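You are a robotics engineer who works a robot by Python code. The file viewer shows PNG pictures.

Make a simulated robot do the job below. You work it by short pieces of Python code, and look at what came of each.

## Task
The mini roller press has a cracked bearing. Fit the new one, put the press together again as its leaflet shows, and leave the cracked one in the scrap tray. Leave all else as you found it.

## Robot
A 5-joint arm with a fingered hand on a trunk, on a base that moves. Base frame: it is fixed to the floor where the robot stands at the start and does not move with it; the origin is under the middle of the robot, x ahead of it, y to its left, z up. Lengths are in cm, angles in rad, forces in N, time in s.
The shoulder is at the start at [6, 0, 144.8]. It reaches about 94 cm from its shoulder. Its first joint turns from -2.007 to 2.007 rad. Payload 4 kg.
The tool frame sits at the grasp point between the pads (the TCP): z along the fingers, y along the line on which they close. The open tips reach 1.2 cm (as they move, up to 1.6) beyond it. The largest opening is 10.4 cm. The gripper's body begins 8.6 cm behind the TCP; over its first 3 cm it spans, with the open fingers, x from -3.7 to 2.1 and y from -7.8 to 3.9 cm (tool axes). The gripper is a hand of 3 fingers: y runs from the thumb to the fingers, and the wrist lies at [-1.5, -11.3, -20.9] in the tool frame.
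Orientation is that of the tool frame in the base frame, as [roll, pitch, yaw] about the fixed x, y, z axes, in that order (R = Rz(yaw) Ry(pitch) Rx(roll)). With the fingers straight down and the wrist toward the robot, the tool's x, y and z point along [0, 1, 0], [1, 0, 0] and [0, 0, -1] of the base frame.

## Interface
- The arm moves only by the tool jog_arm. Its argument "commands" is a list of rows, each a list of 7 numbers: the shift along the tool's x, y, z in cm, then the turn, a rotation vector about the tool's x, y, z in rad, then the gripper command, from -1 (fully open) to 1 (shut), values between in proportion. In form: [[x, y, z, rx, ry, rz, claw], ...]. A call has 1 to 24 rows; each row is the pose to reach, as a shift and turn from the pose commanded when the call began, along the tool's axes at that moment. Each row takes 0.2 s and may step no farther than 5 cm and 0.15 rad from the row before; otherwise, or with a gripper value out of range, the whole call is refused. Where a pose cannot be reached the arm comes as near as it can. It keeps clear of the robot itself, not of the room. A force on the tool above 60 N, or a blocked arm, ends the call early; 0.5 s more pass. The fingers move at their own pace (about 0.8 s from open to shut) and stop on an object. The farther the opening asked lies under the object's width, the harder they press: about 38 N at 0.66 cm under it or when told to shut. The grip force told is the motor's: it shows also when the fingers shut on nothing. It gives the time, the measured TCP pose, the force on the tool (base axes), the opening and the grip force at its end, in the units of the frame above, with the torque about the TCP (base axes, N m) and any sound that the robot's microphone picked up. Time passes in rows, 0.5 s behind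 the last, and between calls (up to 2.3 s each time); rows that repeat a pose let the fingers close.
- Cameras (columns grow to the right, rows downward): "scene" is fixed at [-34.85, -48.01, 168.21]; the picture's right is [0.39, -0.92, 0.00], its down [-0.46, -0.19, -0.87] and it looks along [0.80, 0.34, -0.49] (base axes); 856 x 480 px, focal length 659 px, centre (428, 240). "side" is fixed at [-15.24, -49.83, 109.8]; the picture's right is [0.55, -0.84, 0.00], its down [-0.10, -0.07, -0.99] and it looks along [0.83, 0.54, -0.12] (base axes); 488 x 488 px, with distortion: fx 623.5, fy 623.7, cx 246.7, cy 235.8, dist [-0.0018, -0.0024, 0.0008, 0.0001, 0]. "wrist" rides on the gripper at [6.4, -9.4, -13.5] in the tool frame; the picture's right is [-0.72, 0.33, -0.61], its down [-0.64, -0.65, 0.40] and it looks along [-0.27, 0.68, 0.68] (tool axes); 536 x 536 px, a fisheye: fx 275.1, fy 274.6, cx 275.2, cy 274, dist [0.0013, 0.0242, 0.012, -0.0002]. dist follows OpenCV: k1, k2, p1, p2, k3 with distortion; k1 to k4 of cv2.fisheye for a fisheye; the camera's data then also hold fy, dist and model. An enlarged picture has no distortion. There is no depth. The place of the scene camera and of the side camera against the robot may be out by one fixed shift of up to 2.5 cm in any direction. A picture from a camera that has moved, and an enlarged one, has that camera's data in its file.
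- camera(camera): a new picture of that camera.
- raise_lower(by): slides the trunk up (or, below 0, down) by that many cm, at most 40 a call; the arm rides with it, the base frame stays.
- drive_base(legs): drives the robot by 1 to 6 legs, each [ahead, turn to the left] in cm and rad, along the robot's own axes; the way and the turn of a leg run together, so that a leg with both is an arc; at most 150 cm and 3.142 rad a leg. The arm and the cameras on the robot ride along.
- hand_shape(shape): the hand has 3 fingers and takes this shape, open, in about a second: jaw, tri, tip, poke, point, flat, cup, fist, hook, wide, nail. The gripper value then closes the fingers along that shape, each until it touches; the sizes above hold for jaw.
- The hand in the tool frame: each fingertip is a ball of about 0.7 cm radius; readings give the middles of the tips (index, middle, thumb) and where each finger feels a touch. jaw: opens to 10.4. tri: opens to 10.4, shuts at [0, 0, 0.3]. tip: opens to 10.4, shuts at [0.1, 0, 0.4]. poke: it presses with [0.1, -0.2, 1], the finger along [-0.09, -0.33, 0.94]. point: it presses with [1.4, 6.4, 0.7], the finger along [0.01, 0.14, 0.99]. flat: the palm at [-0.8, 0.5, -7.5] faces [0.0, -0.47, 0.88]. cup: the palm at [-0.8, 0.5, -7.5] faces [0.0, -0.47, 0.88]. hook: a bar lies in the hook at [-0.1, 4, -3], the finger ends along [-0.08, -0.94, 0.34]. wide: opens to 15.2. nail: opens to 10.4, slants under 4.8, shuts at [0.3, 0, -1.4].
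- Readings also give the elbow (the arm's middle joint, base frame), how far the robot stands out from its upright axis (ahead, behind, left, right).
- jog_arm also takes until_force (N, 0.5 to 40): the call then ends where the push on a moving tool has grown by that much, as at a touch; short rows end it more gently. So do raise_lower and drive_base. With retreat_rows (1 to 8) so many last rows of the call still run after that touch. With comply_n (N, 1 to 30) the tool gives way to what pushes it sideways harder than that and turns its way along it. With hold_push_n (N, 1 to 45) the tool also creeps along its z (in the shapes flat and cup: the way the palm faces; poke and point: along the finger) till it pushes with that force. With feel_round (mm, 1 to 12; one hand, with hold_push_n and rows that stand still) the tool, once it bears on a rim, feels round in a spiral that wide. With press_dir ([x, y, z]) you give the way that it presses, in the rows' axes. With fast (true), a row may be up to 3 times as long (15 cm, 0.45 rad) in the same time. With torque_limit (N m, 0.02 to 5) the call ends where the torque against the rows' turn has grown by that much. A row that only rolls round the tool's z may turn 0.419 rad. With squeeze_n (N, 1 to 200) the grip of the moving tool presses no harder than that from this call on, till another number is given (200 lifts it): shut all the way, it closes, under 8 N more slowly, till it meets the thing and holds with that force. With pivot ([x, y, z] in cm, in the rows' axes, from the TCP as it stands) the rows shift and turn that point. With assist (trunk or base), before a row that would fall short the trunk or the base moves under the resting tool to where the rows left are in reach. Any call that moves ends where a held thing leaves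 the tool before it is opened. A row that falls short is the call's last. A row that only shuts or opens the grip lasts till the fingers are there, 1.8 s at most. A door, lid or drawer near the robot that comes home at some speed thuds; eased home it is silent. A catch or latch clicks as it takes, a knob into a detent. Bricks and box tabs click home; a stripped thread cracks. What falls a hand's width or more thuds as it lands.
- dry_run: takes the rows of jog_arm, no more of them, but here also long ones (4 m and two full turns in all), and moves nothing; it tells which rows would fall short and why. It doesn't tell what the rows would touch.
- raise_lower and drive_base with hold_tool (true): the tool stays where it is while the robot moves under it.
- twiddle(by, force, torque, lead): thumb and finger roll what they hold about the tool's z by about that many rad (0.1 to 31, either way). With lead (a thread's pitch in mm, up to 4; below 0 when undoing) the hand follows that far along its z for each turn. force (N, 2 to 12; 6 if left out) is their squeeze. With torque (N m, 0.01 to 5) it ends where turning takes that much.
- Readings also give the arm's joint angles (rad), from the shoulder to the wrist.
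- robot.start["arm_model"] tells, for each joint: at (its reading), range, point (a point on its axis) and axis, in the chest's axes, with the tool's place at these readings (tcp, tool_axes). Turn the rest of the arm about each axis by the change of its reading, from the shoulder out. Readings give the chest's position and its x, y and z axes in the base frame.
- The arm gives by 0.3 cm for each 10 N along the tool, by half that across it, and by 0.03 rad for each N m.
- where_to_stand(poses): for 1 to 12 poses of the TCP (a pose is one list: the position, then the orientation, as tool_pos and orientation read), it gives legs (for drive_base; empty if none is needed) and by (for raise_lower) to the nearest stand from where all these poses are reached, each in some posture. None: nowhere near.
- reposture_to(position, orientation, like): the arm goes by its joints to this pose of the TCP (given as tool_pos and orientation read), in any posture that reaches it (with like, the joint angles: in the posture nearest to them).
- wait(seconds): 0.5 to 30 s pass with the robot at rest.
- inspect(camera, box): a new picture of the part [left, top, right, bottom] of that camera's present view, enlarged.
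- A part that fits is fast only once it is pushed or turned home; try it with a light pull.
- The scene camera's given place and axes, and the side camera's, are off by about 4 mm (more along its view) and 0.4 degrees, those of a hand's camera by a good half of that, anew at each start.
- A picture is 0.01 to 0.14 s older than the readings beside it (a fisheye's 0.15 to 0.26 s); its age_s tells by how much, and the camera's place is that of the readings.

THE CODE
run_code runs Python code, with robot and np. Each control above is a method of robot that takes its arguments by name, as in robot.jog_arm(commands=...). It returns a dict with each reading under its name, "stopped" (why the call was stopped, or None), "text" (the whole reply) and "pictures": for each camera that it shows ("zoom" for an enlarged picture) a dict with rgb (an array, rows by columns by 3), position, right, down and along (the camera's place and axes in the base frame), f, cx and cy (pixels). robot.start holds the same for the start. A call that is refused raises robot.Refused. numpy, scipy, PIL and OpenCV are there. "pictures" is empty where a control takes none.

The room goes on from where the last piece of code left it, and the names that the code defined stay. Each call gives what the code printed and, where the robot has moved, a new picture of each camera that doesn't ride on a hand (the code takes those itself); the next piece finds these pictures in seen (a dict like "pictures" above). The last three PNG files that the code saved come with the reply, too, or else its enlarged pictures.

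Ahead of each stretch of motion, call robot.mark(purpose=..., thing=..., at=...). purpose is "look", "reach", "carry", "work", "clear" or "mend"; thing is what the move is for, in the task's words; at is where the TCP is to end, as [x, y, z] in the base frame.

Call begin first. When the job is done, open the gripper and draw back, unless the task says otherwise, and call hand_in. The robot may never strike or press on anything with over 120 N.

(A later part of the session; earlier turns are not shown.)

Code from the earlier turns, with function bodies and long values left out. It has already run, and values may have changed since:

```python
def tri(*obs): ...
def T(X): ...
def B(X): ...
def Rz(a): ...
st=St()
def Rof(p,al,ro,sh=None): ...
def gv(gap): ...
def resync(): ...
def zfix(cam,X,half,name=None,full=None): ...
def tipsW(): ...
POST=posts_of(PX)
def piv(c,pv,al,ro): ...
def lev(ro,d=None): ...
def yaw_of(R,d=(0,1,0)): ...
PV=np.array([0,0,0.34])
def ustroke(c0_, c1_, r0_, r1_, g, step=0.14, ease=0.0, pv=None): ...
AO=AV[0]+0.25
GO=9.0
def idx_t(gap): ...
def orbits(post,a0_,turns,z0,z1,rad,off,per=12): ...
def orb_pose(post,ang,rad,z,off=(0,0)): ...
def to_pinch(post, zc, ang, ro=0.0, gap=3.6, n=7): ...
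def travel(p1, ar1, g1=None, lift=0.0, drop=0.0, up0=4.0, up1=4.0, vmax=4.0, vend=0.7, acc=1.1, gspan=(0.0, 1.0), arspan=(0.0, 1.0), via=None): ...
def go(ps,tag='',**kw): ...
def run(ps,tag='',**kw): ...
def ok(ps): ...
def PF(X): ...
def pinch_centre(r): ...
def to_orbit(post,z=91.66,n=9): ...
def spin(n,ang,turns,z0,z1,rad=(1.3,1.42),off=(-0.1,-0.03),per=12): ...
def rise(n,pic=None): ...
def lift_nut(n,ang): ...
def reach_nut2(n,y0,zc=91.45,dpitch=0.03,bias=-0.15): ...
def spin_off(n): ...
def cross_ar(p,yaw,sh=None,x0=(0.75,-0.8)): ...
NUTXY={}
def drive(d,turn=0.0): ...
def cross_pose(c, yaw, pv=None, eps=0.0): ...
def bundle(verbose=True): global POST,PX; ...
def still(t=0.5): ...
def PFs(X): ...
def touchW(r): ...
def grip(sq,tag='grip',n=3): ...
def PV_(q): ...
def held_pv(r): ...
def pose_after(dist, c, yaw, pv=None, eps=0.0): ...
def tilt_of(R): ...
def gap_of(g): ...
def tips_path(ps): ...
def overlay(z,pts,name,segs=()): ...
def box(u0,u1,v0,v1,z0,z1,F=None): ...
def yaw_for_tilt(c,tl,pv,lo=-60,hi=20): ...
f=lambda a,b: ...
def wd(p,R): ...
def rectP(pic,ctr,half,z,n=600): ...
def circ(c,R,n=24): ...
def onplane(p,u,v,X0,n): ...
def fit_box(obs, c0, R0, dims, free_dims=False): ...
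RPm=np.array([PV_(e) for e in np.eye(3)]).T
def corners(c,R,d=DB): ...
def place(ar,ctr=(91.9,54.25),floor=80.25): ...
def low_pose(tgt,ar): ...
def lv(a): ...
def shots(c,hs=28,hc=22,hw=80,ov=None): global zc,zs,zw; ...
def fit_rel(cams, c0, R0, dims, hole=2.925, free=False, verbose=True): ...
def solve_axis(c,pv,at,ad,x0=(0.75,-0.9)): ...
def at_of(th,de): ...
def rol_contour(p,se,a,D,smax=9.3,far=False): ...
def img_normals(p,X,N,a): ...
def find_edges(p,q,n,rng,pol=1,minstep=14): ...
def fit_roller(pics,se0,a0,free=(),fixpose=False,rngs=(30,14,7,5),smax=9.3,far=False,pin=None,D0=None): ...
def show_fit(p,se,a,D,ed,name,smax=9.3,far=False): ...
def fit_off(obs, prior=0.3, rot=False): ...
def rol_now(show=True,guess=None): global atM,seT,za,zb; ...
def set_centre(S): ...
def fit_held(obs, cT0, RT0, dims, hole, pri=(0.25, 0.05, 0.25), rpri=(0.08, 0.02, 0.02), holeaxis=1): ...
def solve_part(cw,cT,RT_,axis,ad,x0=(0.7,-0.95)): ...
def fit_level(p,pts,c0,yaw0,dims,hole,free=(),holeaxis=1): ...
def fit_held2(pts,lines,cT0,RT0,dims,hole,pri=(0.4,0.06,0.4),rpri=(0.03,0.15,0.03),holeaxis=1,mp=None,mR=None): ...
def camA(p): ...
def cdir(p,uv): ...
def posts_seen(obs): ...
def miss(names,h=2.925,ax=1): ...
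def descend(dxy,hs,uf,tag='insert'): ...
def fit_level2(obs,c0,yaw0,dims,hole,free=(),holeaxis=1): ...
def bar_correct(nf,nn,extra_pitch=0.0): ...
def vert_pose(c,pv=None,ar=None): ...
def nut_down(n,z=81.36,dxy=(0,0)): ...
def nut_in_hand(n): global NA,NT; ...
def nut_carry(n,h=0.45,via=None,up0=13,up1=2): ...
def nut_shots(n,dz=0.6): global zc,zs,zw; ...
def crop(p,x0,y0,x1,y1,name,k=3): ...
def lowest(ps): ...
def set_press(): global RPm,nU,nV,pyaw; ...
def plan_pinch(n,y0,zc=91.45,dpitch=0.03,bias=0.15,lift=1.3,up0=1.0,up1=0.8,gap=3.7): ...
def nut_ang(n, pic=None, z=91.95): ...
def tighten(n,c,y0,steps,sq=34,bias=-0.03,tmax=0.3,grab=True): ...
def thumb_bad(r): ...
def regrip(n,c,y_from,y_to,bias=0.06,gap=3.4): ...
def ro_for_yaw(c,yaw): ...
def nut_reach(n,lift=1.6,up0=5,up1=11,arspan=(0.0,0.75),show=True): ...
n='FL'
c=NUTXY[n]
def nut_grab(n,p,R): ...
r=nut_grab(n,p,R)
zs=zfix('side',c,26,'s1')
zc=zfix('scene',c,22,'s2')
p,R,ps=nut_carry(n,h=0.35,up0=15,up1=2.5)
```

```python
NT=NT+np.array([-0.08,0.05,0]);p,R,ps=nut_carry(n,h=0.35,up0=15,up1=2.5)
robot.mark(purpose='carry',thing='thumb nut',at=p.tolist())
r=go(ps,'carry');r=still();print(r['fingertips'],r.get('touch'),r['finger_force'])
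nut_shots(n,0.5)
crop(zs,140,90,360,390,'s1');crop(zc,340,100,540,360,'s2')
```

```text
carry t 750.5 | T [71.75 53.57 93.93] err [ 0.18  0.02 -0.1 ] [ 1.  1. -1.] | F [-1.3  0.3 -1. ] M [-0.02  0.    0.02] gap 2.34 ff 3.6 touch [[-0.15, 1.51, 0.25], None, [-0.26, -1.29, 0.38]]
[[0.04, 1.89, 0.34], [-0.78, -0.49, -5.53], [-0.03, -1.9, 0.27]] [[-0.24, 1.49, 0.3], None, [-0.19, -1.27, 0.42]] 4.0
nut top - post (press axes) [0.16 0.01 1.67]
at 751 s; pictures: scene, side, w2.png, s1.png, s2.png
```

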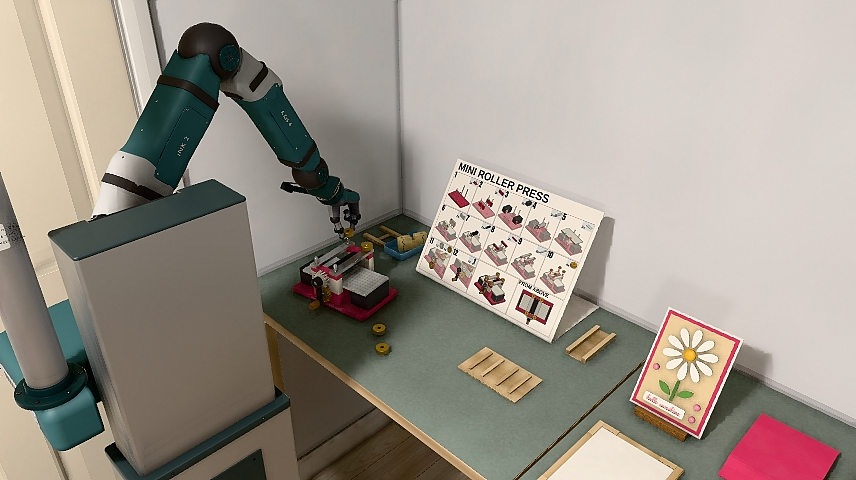

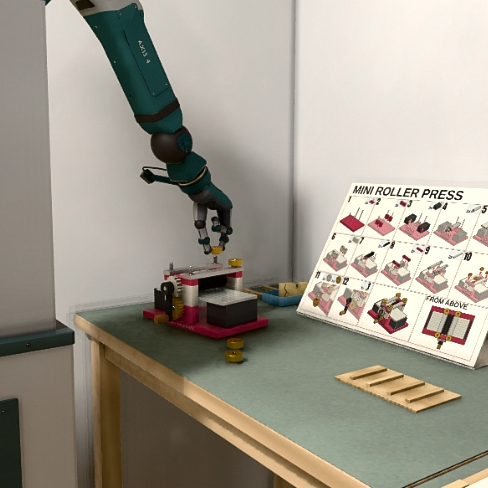

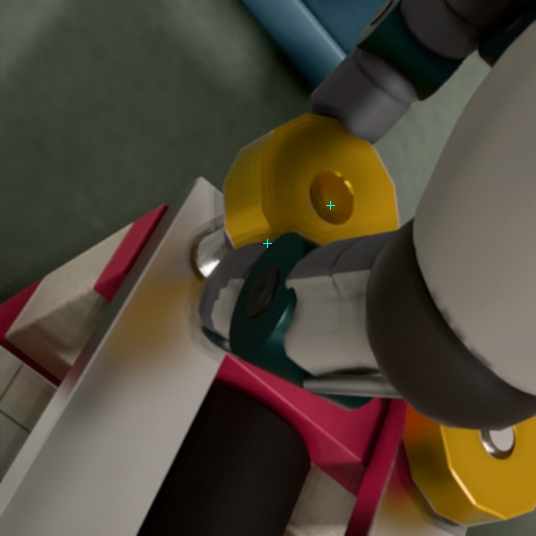

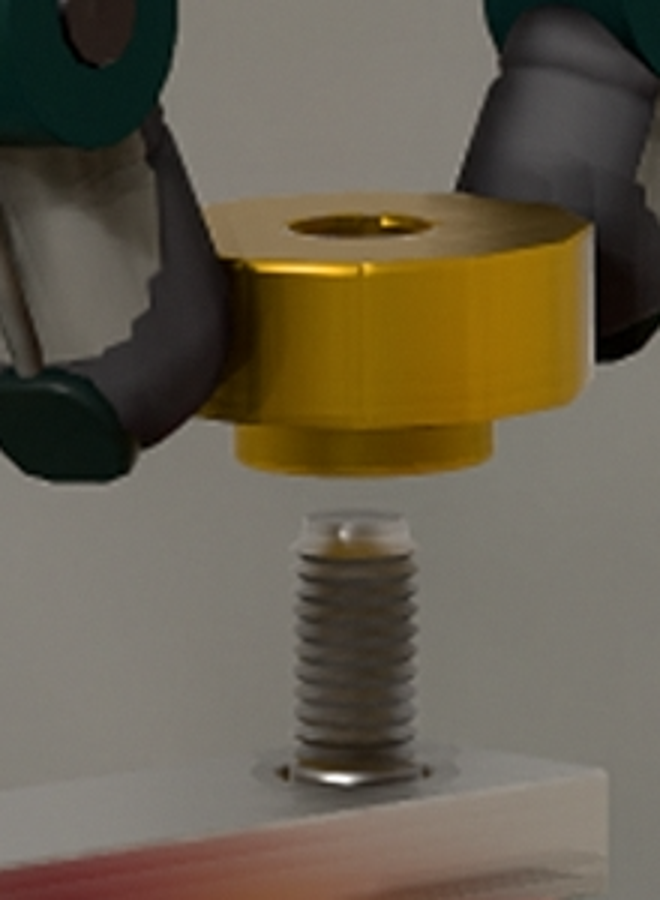

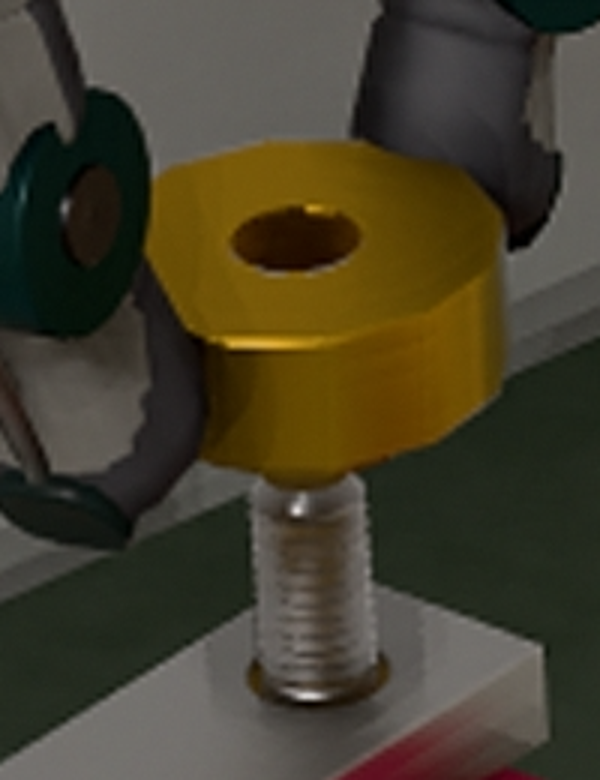

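```python
def rel(sh,ch,sb,cb,so,co):
    f=lambda o,q:(o[0]+q[0]/3,o[1]+q[1]/3)
    Xn,e=tri((zs,*f(so,sh)),(zc,*f(co,ch)));Xp,e2=tri((zs,*f(so,sb)),(zc,*f(co,cb)))
    d=(Xn-Xp)@RPm;print('nut-post',d.round(2),'gap under boss %.2f'%(d[2]-1.54-1.42),e,e2,((Xp-POST[n])@RPm).round(2));return d
d=rel((361,226),(296,240),(356,772),(318,678),(140,90),(340,100))
```

```text
nut-post [0.11 0.05 3.34] gap under boss 0.38 [0.007, 0.007] [0.005, 0.005] [-0.08 -0.1  -1.5 ]
at 751 s; pictures: none, as the robot has not moved
```

```python
st.p=st.mp.copy()
s=descend((-0.07,-0.02),[0.1,0.25,0.4,0.6,0.8,1.0,1.2,1.35,1.5],2.0,'lower');nut_shots(n,0.0);print(rise(n))
crop(zs,130,100,380,390,'s1');crop(zc,340,120,540,360,'s2')
```

```text
lower t 753.4 | T [71.78 53.65 92.68] err [0. 0. 0.] [0. 0. 0.] | F [-0.6  0.3 -1.2] M [ 0.01 -0.01 -0.01] gap 2.47 ff 3.5 touch [[-0.18, 1.5, 0.26], None, [-0.2, -1.31, 0.28]]
    stopped in row 9: the force on the tool changed by as much as was asked; the commanded pose now lies on the row's line, as far along as the tool got
moved [ 0.07  0.06 -1.25] [[-0.06, 1.94, 0.45], [-0.84, -0.24, -5.64], [0.1, -1.9, 0.32]] F [-0.5  1.1 -1.6] M [ 0.01 -0.02  0.01]
nut top - post (press axes) [0.23 0.06 0.42]
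[3.56 0.53]
at 754 s; pictures: scene, side, w2.png, s1.png, s2.png
```

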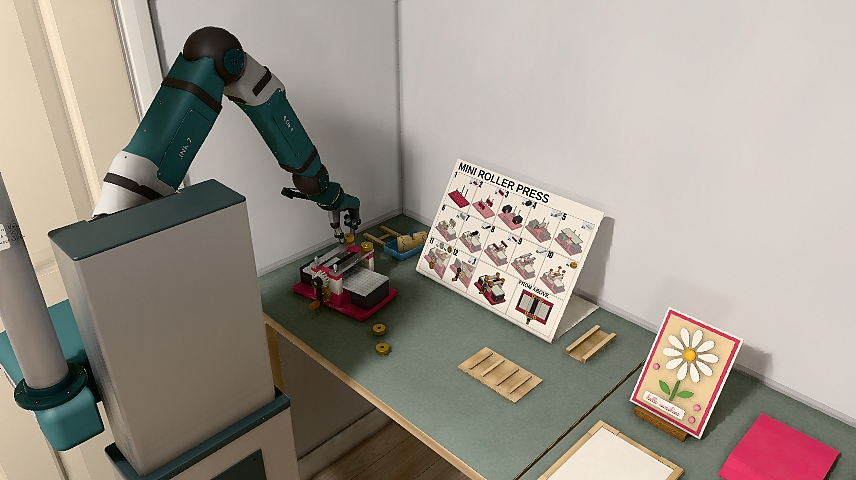

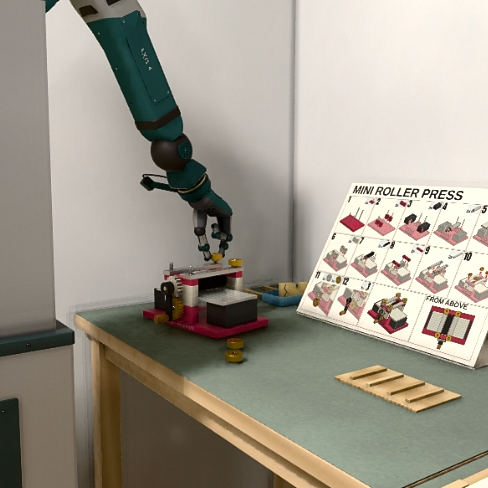

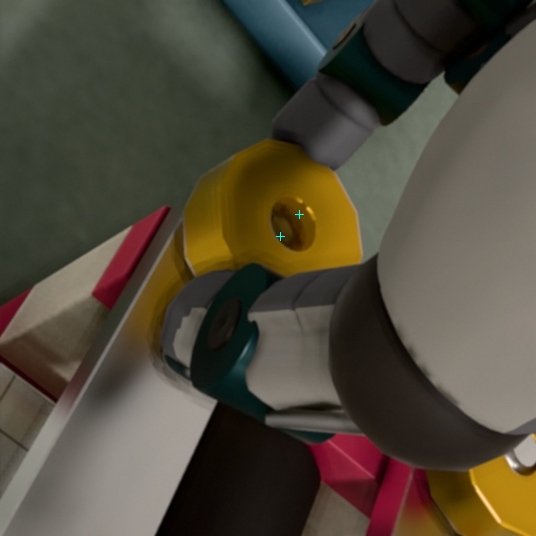

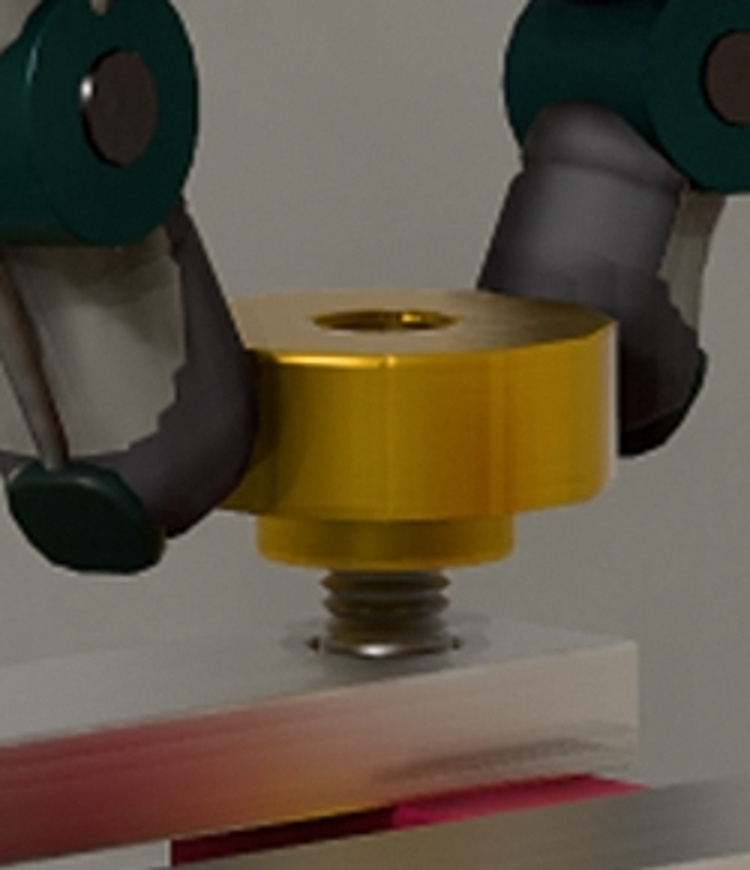

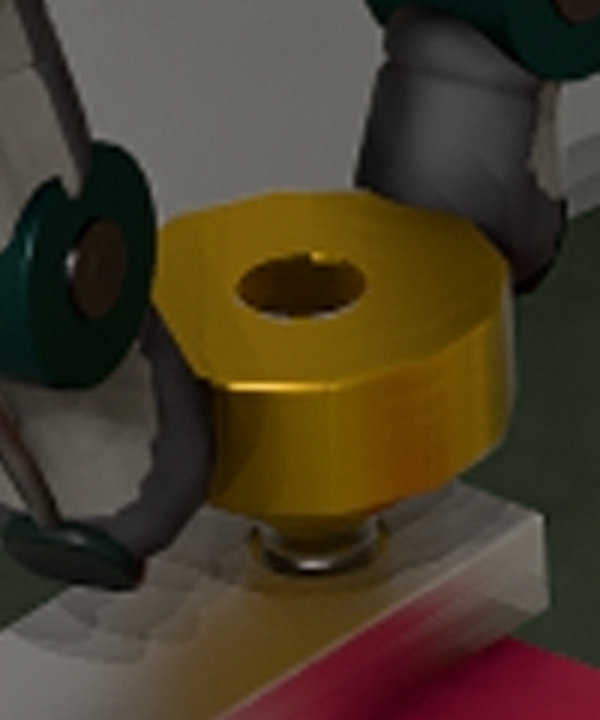

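```python
def nut_start(n,deg=25):
    tc=np.array([t for t in st.r['touch'] if t is not None]).mean(0);pv=np.array([tc[0]*0.8,tc[1]-0.03,0.36])
    c0=st.p+st.R@pv;y0=yaw_of(st.R);ro1=ro_for_yaw(c0,y0-deg)
    ps=ustroke(c0-[0,0,0.06],c0-[0,0,0.12],0,ro1,1.0,step=0.13,pv=pv);assert ok(ps)
    robot.mark(purpose='work',thing='thumb nut',at=ps[-1][0].tolist())
    r=run(ps,'start');print(rise(n))
    ps,ang=to_orbit(POST[n],z=92.05);assert ok(ps)
    r=run([(st.p,st.R,gv(3.8))]+ps[1:],'to orbit');return ang
ang=nut_start(n)
r,ang=spin(n,ang,-2,92.05,91.88,rad=(1.25,1.38));h=rise(n);print(h)
if 0.27<min(h)<0.42:
    r,ang=spin(n,ang,-2,91.86,91.70,rad=(1.25,1.38));h=rise(n);print(h)
print(ang%(2*np.pi))
zs=zfix('side',POST[n],26,'s1');zc=zfix('scene',POST[n],22,'s2')
```

```text
start t 755.4 | T [71.77 53.51 92.49] err [-0.03 -0.05 -0.09] [ 2. -3. -3.] | F [-0.2  0.  -0.4] M [-0.02  0.01  0.03] gap 2.24 ff 4.4 touch [[0.09, 1.38, 0.47], None, [-0.19, -1.22, 0.26]]
[0.51 0.53]
to orbit t 757.9 | T [69.1  52.13 93.76] err [-0.04 -0.03  0.06] [-0.  2. -0.] | F [ 0.1  0.2 -0.3] M [-0.01  0.01  0.02] gap 9.19 ff 0.0 touch None
spin t 763.4 | T [68.58 52.14 93.42] err [ 0.11  0.02 -0.11] [ 2.  0. -2.] | F [ 2.2 -0.   0.6] M [-0.   -0.02 -0.01] gap 9.13 ff 0.0 touch [[0.39, 5.0, 0.08], None, None]
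[0.37 0.37]
spin t 768.7 | T [68.43 52.22 93.41] err [-0.04  0.1   0.06] [2. 2. 0.] | F [ 1.  -0.4  0.6] M [-0.04 -0.03 -0.04] gap 8.52 ff 0.0 touch None
[0.2 0.2]
5.90462285080261
at 769 s; pictures: scene, side, s1.png, s2.png
```

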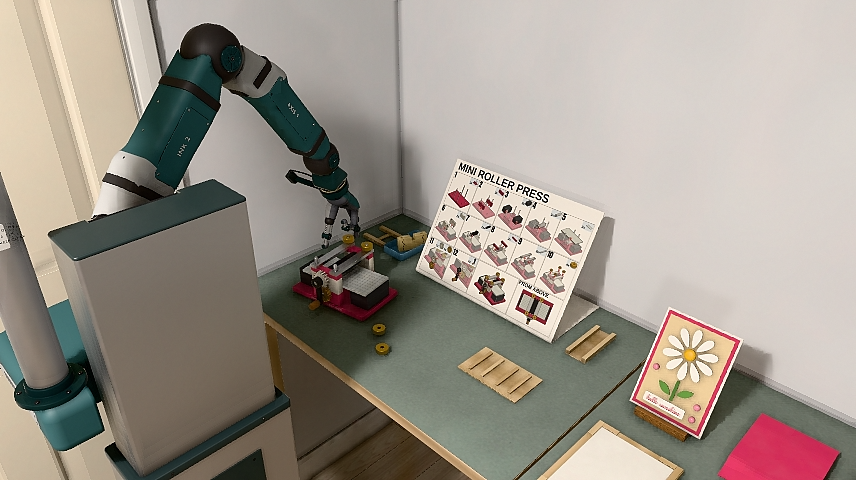

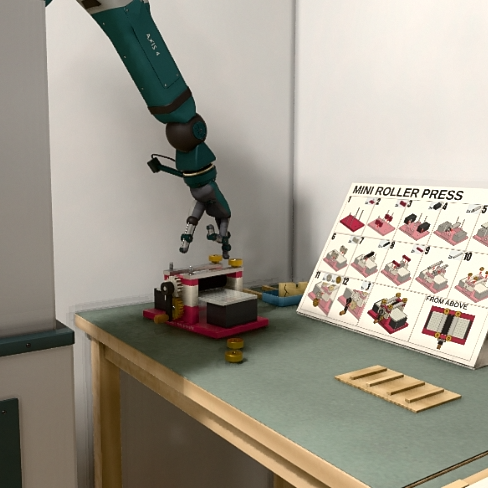

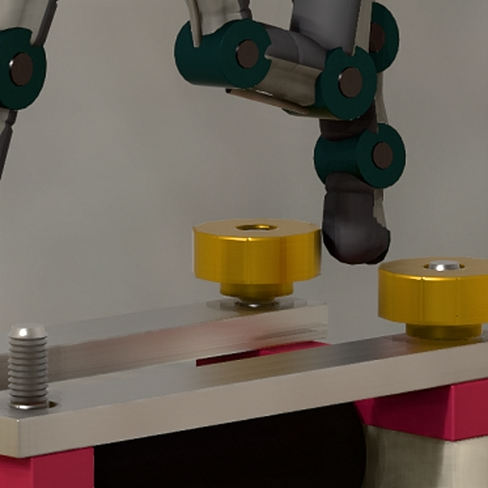

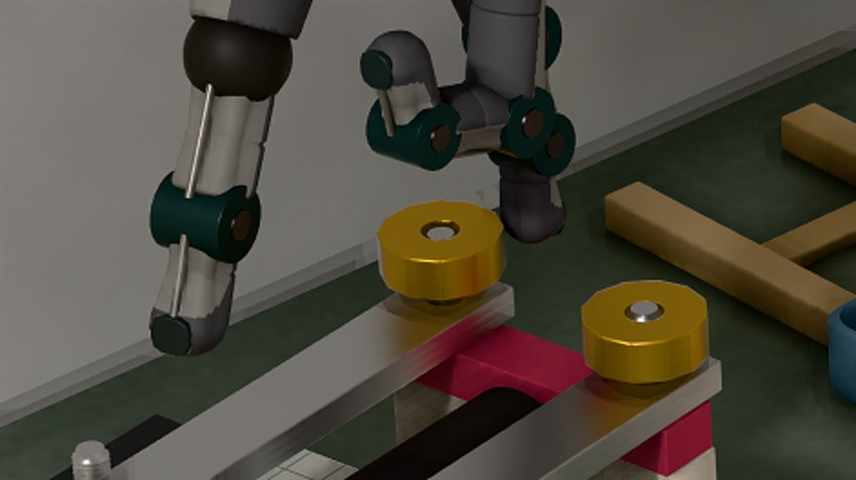

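```python
def cur_ang(n):
    post=POST[n];i0=st.p+st.R@idx_t(GO);d=post[:2]-st.sh[:2];a0_=np.arctan2(d[1],d[0]);de=Rz(-a0_)[:2,:2]@(i0[:2]-post[:2])-np.array([-0.1,-0.03])
    return np.arctan2(de[1],de[0]),np.hypot(*de)
def spin_seat(n,ang,turns,z0,z1,uf=6):
    ps,a=orbits(POST[n],ang,turns,z0,z1,(1.28,1.40),(-0.1,-0.03),12)
    r=run(ps,'seat',until_force=uf);a,rr=cur_ang(n);print('ang',round(a,2),round(rr,2),r['fingertips'][0],rise(n));return r,a
r,ang=spin_seat(n,ang,-2,91.72,91.62)
zs=zfix('side',POST[n],26,'s1');zc=zfix('scene',POST[n],22,'s2')
```

```text
seat t 771.5 | T [65.18 53.17 93.31] err [0. 0. 0.] [0. 0. 0.] | F [-5.4  2.7  0.6] M [0.03 0.06 0.17] gap 9.36 ff 0.1 touch [[-0.19, 5.83, 0.03], None, None]
    stopped in row 8: the force on the tool changed by as much as was asked; the commanded pose now lies on the row's line, as far along as the tool got
ang 2.39 1.89 [0.15, 5.21, 0.44] [0.15 0.15]
at 771 s; pictures: scene, side, s1.png, s2.png
```

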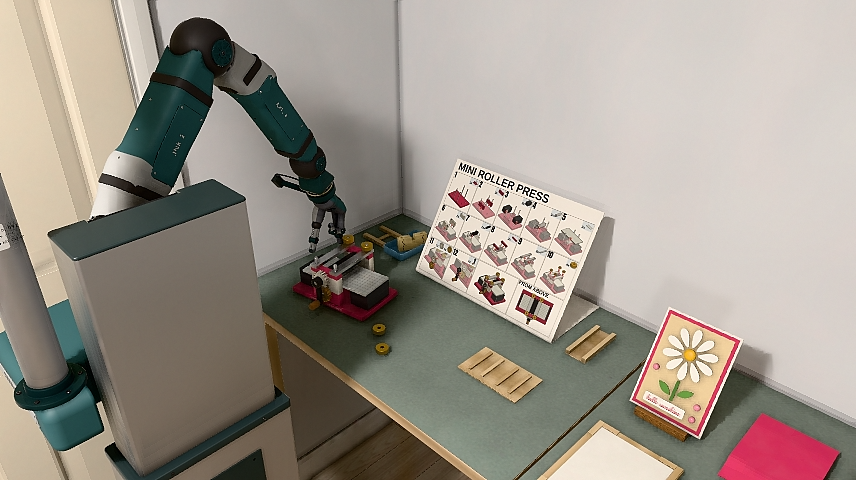

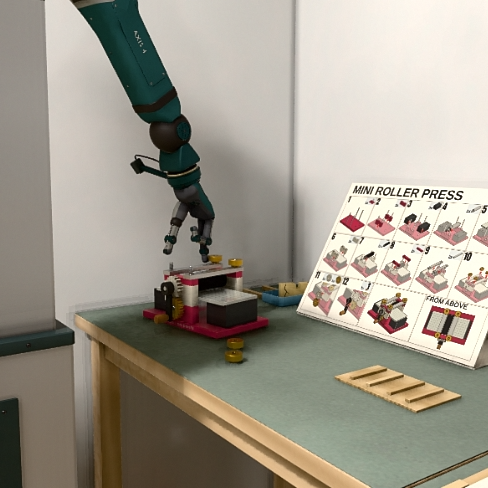

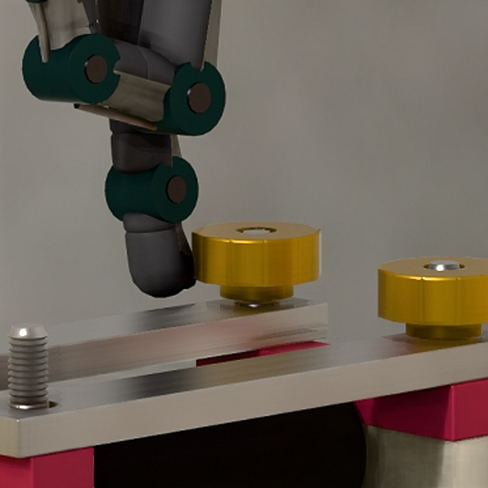

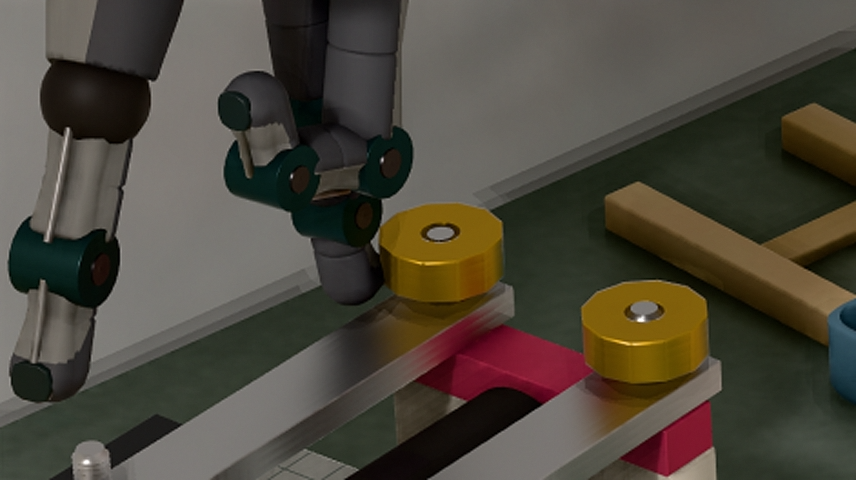

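```python
cp=orb_pose(POST[n],2.39,(1.28,1.40),91.69,(-0.1,-0.03));print(T(cp[0]-st.mp).round(2));st.p=cp[0].copy();st.R=cp[1].copy()
RW,OW=(1.42,1.48),(-0.23,-0.03)
r,ang=spin(n,2.39,-0.42,91.69,91.68,rad=RW,off=OW);print(rise(n),ang)
def spin_seat(n,ang,turns,z0,z1,uf=7.5):
    ps,a=orbits(POST[n],ang,turns,z0,z1,RW,OW,14)
    r=run(ps,'seat',until_force=uf);a2,rr=cur_ang(n)
    if r['stopped']:
        k=int(re.search(r'row (\d+)',r['text']).group(1))-1;A=st.mp;P0=ps[max(k-1,0)][0];P1=ps[k][0]
        t=np.clip((A-P0)@(P1-P0)/max((P1-P0)@(P1-P0),1e-6),0,1);st.p=P0+t*(P1-P0);st.R=ps[k][1].copy()
    print('ang',round(a2,2),round(rr,2),r['fingertips'][0],rise(n));return r,a2
import re
r,ang=spin_seat(n,ang,-1.7,91.68,91.62)
zs=zfix('side',POST[n],26,'s1');zc=zfix('scene',POST[n],22,'s2');overlay(zc,[POST['FL'],POST['FR']],'s2')
```

```text
[ 0.49 -0.19  0.03]
spin t 773.0 | T [68.16 52.39 93.45] err [-0.2   0.05  0.12] [-3.  2.  5.] | F [4.4 0.6 0.8] M [ 0.03 -0.08 -0.05] gap 9.68 ff 0.1 touch [[0.23, 5.18, -0.01], None, None]
[0.12 0.12] -0.2279938779914943
seat t 776.7 | T [66.95 53.79 93.29] err [0. 0. 0.] [0. 0. 0.] | F [0.1 1.3 0.2] M [-0.    0.01  0.06] gap 8.59 ff 0.2 touch [[-0.53, 5.8, -0.14], None, None]
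    stopped in row 13: the force on the tool changed by as much as was asked; the commanded pose now lies on the row's line, as far along as the tool got
ang 1.24 1.56 [-0.18, 6.29, -0.18] [0.08 0.08]
at 777 s; pictures: scene, side, s1.png, s2.png
```

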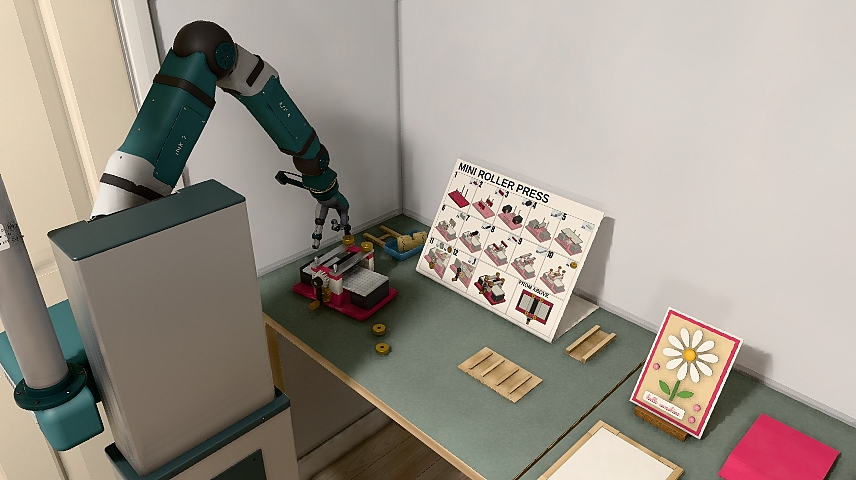

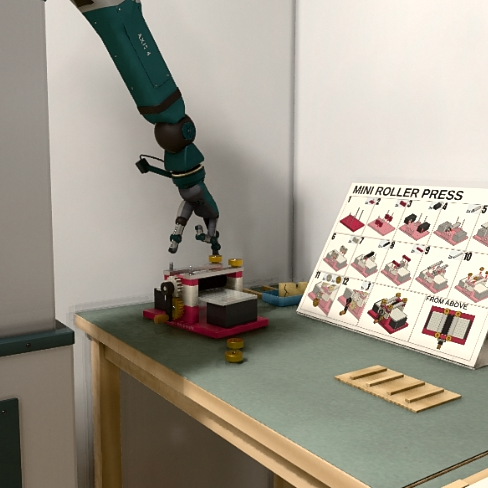

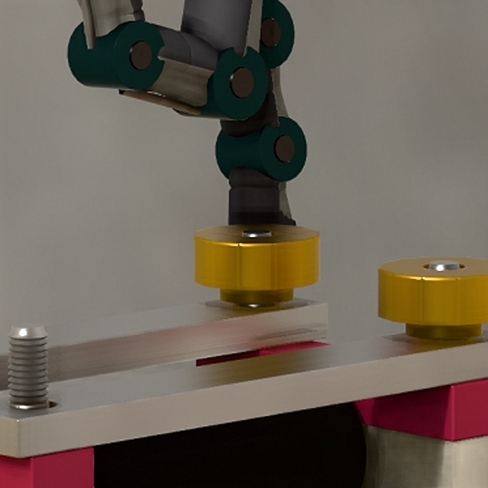

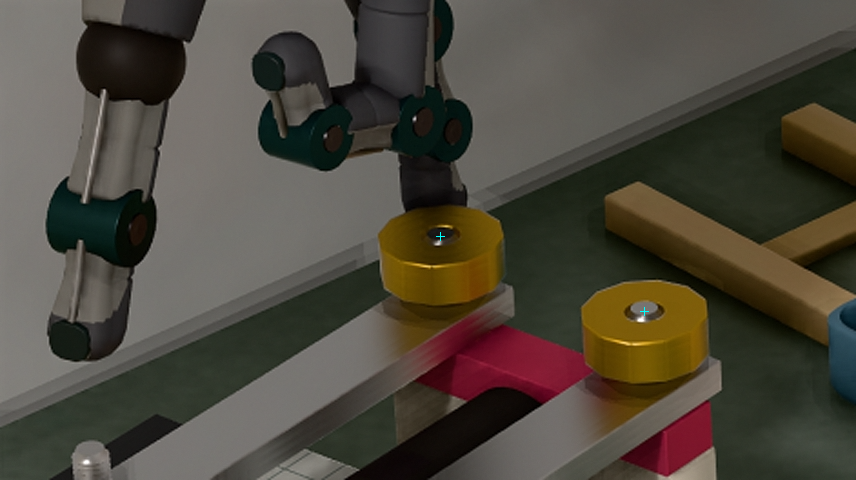

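```python
r,ang=spin_seat(n,ang,-1.05,91.66,91.62,uf=9)
print(r['contact_force'],r.get('touch'),((tipsW()[0]-POST[n])@RPm).round(2))
zs=zfix('side',POST[n],26,'s1');zc=zfix('scene',POST[n],22,'s2');overlay(zc,[POST['FL'],POST['FR']],'s2')
```

```text
seat t 778.3 | T [67.61 53.92 93.47] err [0. 0. 0.] [0. 0. 0.] | F [ 1.6  8.3 -1.6] M [0.12 0.04 0.31] gap 8.96 ff 0.1 touch [[-0.33, 4.7, 0.5], None, None]
    stopped in row 5: the force on the tool changed by as much as was asked; the commanded pose now lies on the row's line, as far along as the tool got
ang 0.89 1.9 [0.14, 5.03, 0.36] [0.08 0.08]
[4.5, 7.1, -1.6] [[-0.33, 4.7, 0.5], None, None] [ 0.82  1.62 -0.1 ]
at 778 s; pictures: scene, side, s1.png, s2.png
```

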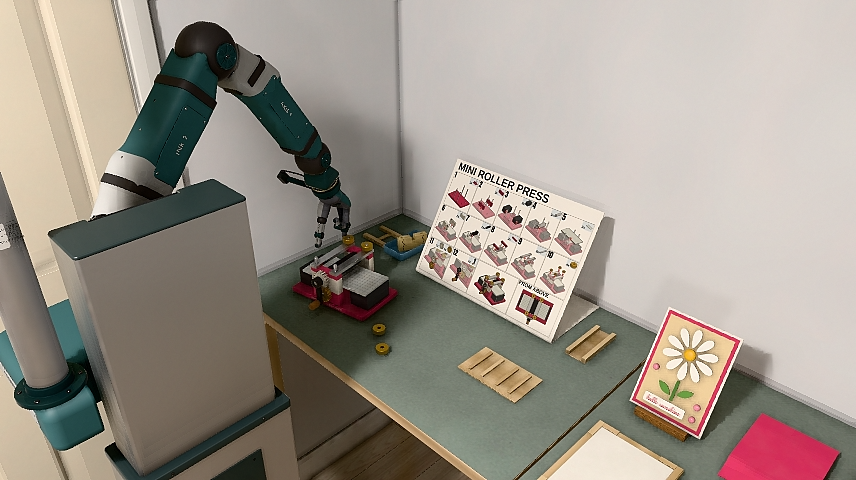

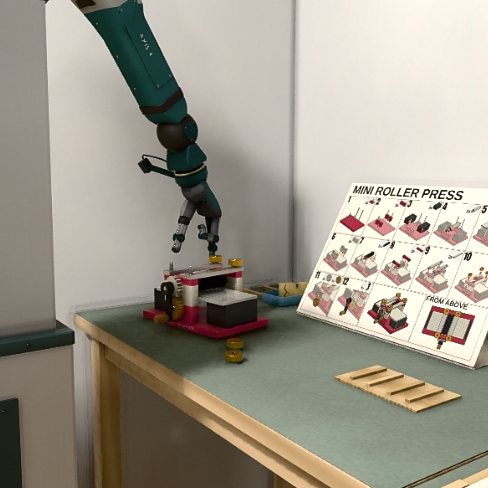

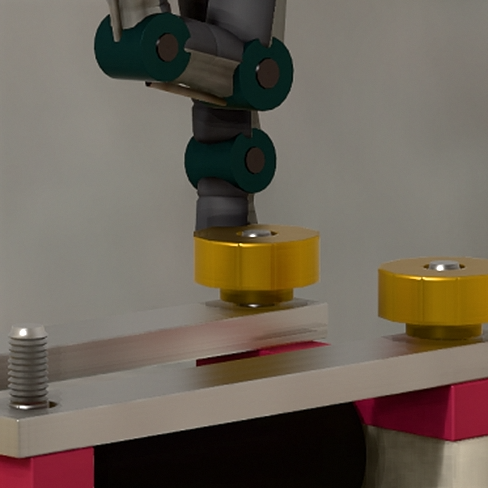

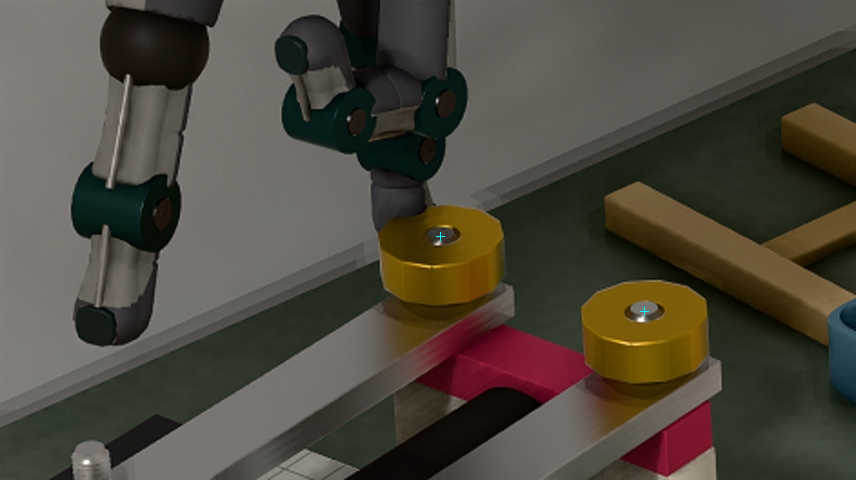

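```python
def est_cmd():
    F=np.array(st.r.get('mean force',st.r['contact_force']),float);d=st.mp[:2]-st.sh[:2];A=Rz(np.arctan2(d[1],d[0]))
    st.p=st.mp-A@(np.array([0.034,0.07,0.02])*(A.T@F));st.R=Rof(st.p,AO,0.0)
    return st.p
def spin_seat(n,ang,turns,z0,z1,uf=9,per=14):
    ps,a=orbits(POST[n],ang,turns,z0,z1,RW,OW,per)
    r=run(ps,'seat',until_force=uf)
    a2,rr=cur_ang(n)
    if r['stopped']: est_cmd()
    print('ang',round(a2,2),round(rr,2),r['fingertips'][0],'tip',((tipsW()[0]-POST[n])@RPm).round(2),rise(n));return r,a2
RW,OW=(1.35,1.45),(-0.15,-0.03)
est_cmd();r=run([orb_pose(POST[n],0.9,(1.9,1.95),91.66,OW)],'ease');print(r['fingertips'][0])
r,ang=spin_seat(n,0.9,-1.05,91.66,91.62)
zs=zfix('side',POST[n],26,'s1');zc=zfix('scene',POST[n],22,'s2');overlay(zc,[POST['FL'],POST['FR']],'s2')
```

```text
ease t 779.0 | T [67.47 54.39 93.26] err [-0.08  0.41 -0.05] [  1. -11.  10.] | F [0.  2.9 1.4] M [ 0.07 -0.06  0.14] gap 9.19 ff 0.0 touch [[-0.69, 4.94, 0.48], None, None]
[-0.16, 5.08, 0.38]
seat t 780.3 | T [67.89 53.66 93.24] err [0. 0. 0.] [0. 0. 0.] | F [0.4 3.2 0.5] M [ 0.03 -0.01  0.13] gap 8.65 ff 0.0 touch [[-0.4, 5.14, 0.32], None, None]
    stopped in row 3: the force on the tool changed by as much as was asked; the commanded pose now lies on the row's line, as far along as the tool got
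ang 0.67 1.79 [-0.13, 5.65, 0.07] tip [ 1.75  1.04 -0.19] [0.06 0.06]
at 780 s; pictures: scene, side, s1.png, s2.png
```

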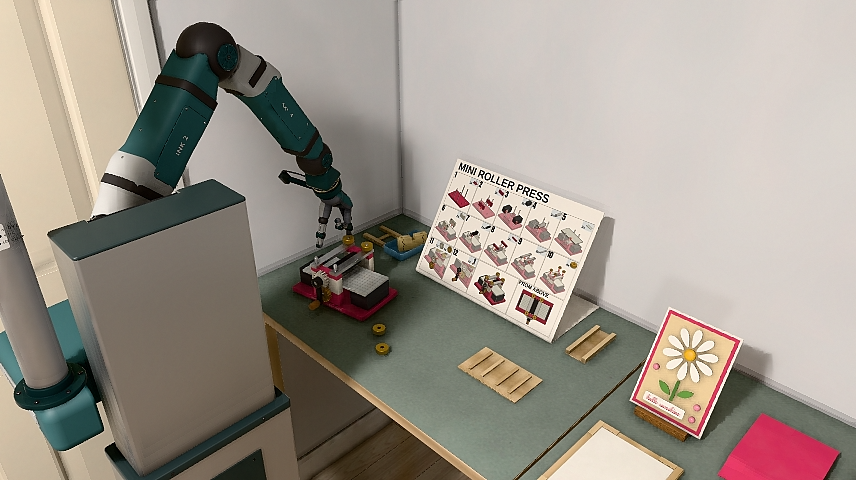

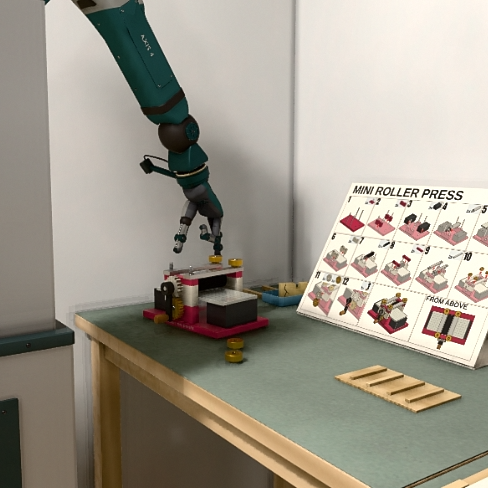

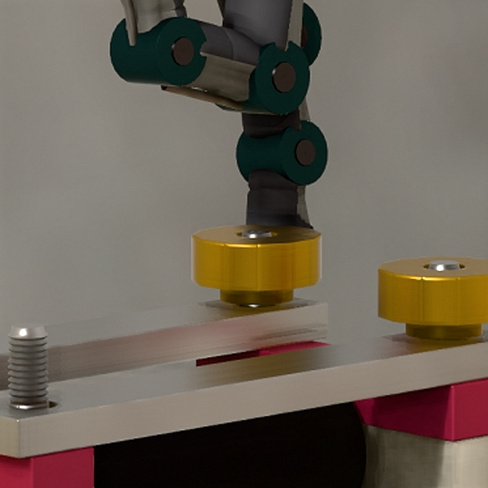

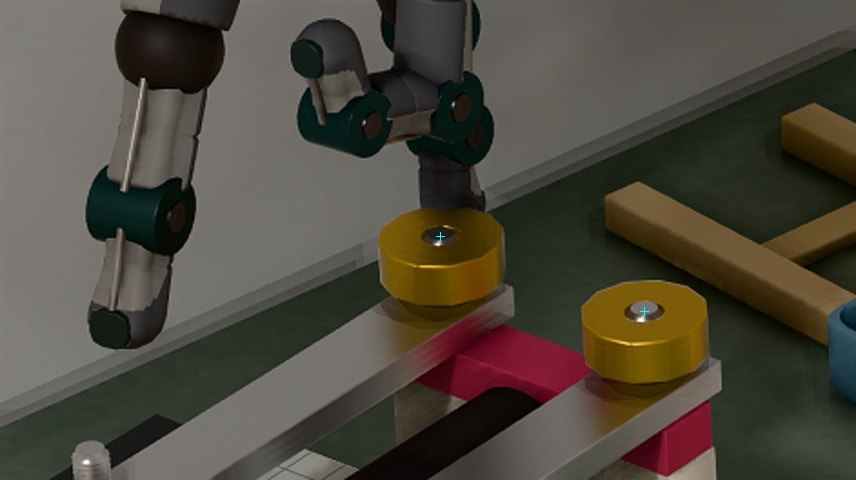

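```python
def go_pinch(n,y0,zc,ang,gap=3.6):
    c=np.r_[POST[n][:2],zc];ro=ro_for_yaw(c,y0);k=max(6,int(np.ceil(np.hypot(ro,AO-lev(ro))/0.108)))
    ps=to_pinch(POST[n],zc,ang,ro=ro,gap=gap,n=k);return c,ps
c,ps=go_pinch(n,58,91.75,ang);print(ok(ps));print(tips_path(ps))
cam=np.array([6.4,-9.4,-13.5]);print([PF(p_+R_@cam).round(1).tolist() for p_,R_,_ in ps[-3:]])
```

```text
True
[[[7.8, 4.8, 91.6], [-2.3, 3.6, 93.8]], [[8.0, 4.9, 91.6], [-2.0, 3.0, 93.4]], [[8.0, 5.0, 91.6], [-1.4, 2.5, 92.8]], [[8.0, 5.1, 91.7], [-0.6, 2.0, 92.4]], [[7.9, 5.1, 91.7], [0.2, 1.6, 92.0]], [[7.8, 5.2, 91.7], [1.1, 1.3, 91.7]], [[7.7, 5.2, 91.8], [1.9, 1.1, 91.6]], [[7.6, 5.1, 91.8], [2.7, 1.0, 91.5]], [[7.6, 5.1, 91.8], [3.3, 1.0, 91.5]], [[7.5, 5.0, 91.8], [3.7, 1.1, 91.6]], [[7.3, 4.8, 91.8], [3.9, 1.0, 91.6]]]
[[-10.8, 6.2, 98.5], [-11.1, 5.7, 97.5], [-11.4, 5.2, 96.8]]
at 780 s; pictures: scene, side
```

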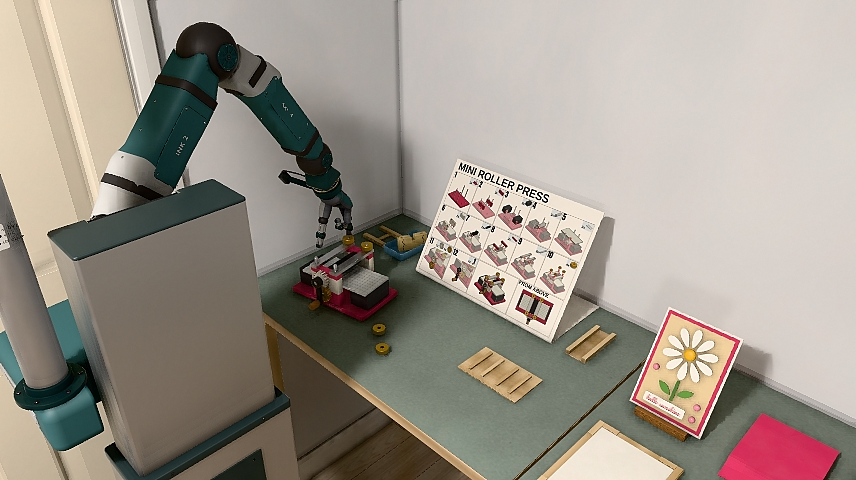

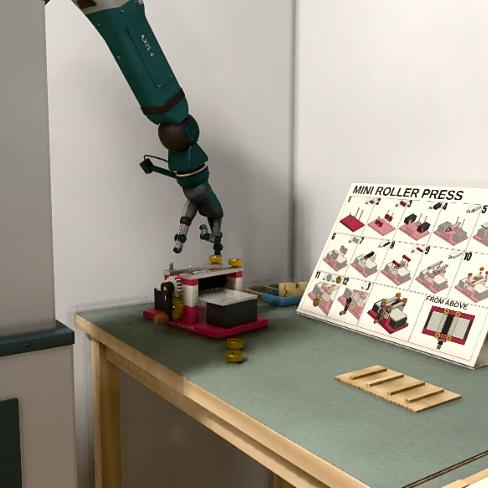

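```python
robot.mark(purpose='reach',thing='thumb nut',at=ps[-1][0].tolist())
r=run(ps,'to pinch');print(r['fingertips'],'mid-post',((pinch_centre(r)-POST[n])@RPm).round(2))
zs=zfix('side',POST[n],26,'s1');zc=zfix('scene',POST[n],22,'s2');zw=zfix('wrist',POST[n],70,'w2');overlay(zw,[POST[n]],'w2')
```

```text
to pinch t 783.0 | T [71.57 53.61 92.08] err [0.08 0.01 0.09] [-3. -4. -2.] | F [-0.9  0.2  0.4] M [-0.05 -0.02  0.03] gap 3.92 ff 5.3 touch None
[[0.02, 2.56, 0.35], [-0.93, -0.45, -4.74], [-0.02, -2.77, 0.35]] mid-post [ 0.02 -0.09 -0.19]
at 783 s; pictures: scene, side, s1.png, s2.png, w2.png
```

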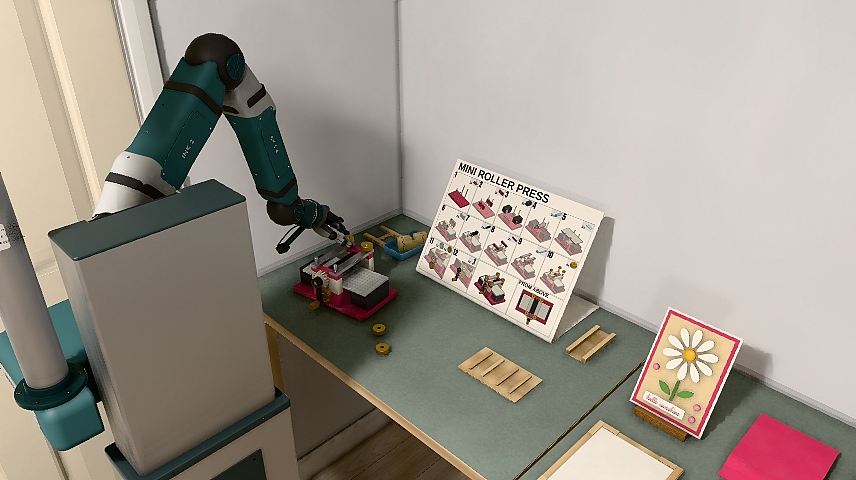

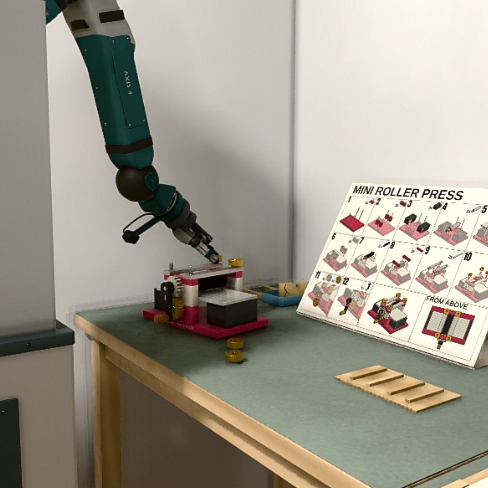

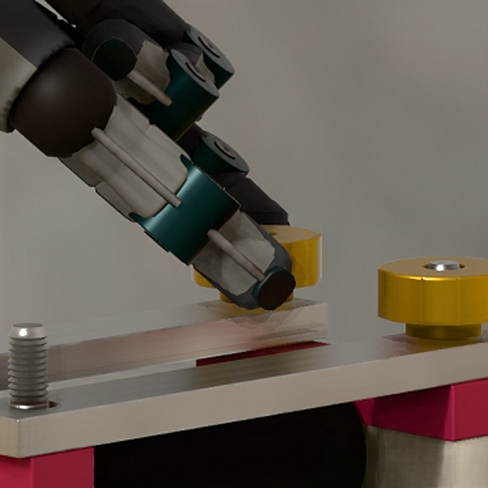

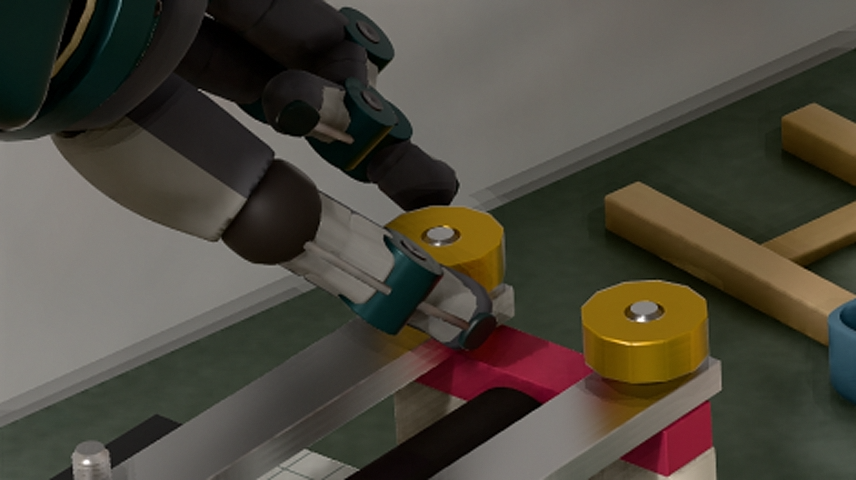

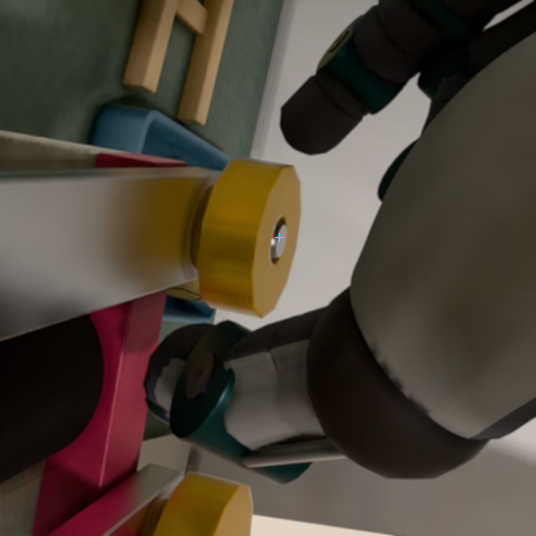

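```python
c=np.r_[POST[n][:2],91.68];ro=ro_for_yaw(c,58);p,R=piv(c,PV,lev(ro),ro)
robot.mark(purpose='work',thing='thumb nut',at=p.tolist())
r=run([(p,R,gv(3.2))],'settle',squeeze_n=14);r=grip(14,n=1);print(r['fingertips'],'mid-post',((pinch_centre(r)-POST[n])@RPm).round(2))
if r['touch'] and r['touch'][0] and r['touch'][2] and abs(r['fingertips'][2][0])<0.3:
    ps=ustroke(c,c,ro,ro_for_yaw(c,-18),1.0,step=0.11);print(len(ps))
    r=run(ps,'turn',torque_limit=0.1);print(r['fingertips'],'yaw',yaw_of(st.mR),'mid-post',((pinch_centre(r)-POST[n])@RPm).round(2),rise(n))
zs=zfix('side',POST[n],26,'s1');zc=zfix('scene',POST[n],22,'s2')
```

```text
settle t 784.3 | T [71.51 53.75 91.9 ] err [ 0.02  0.15 -0.02] [ 3. -4.  0.] | F [-0.2  0.   0.4] M [ 0.03 -0.01  0.04] gap 3.02 ff 0.1 touch None
grip t 785.4 | T [71.52 53.62 91.97] err [ 0.02 -0.05  0.06] [ 2. -2.  0.] | F [0.1 1.  0.3] M [-0.01  0.03  0.01] gap 2.35 ff 8.5 touch [[-0.11, 1.38, 0.5], None, [-0.15, -1.44, 0.38]]
[[-0.03, 1.63, 0.35], [-0.89, -0.39, -5.26], [-0.04, -1.99, 0.33]] mid-post [-0.07 -0.13 -0.27]
17
turn t 789.3 | T [71.8  53.8  91.93] err [ 0.16  0.45 -0.06] [ 2. -3.  1.] | F [5.6 6.2 0.6] M [-0.05 -0.02  0.1 ] gap 2.07 ff 13.9 touch [[-0.12, 1.44, 0.27], None, [-0.06, -1.27, 0.25]]
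[[0.17, 1.83, 0.43], [-0.88, -0.24, -5.88], [-0.01, -1.68, 0.29]] yaw -17.961821999148523 mid-post [ 0.34  0.45 -0.37] [0.04 0.03]
at 789 s; pictures: scene, side, s1.png, s2.png
```

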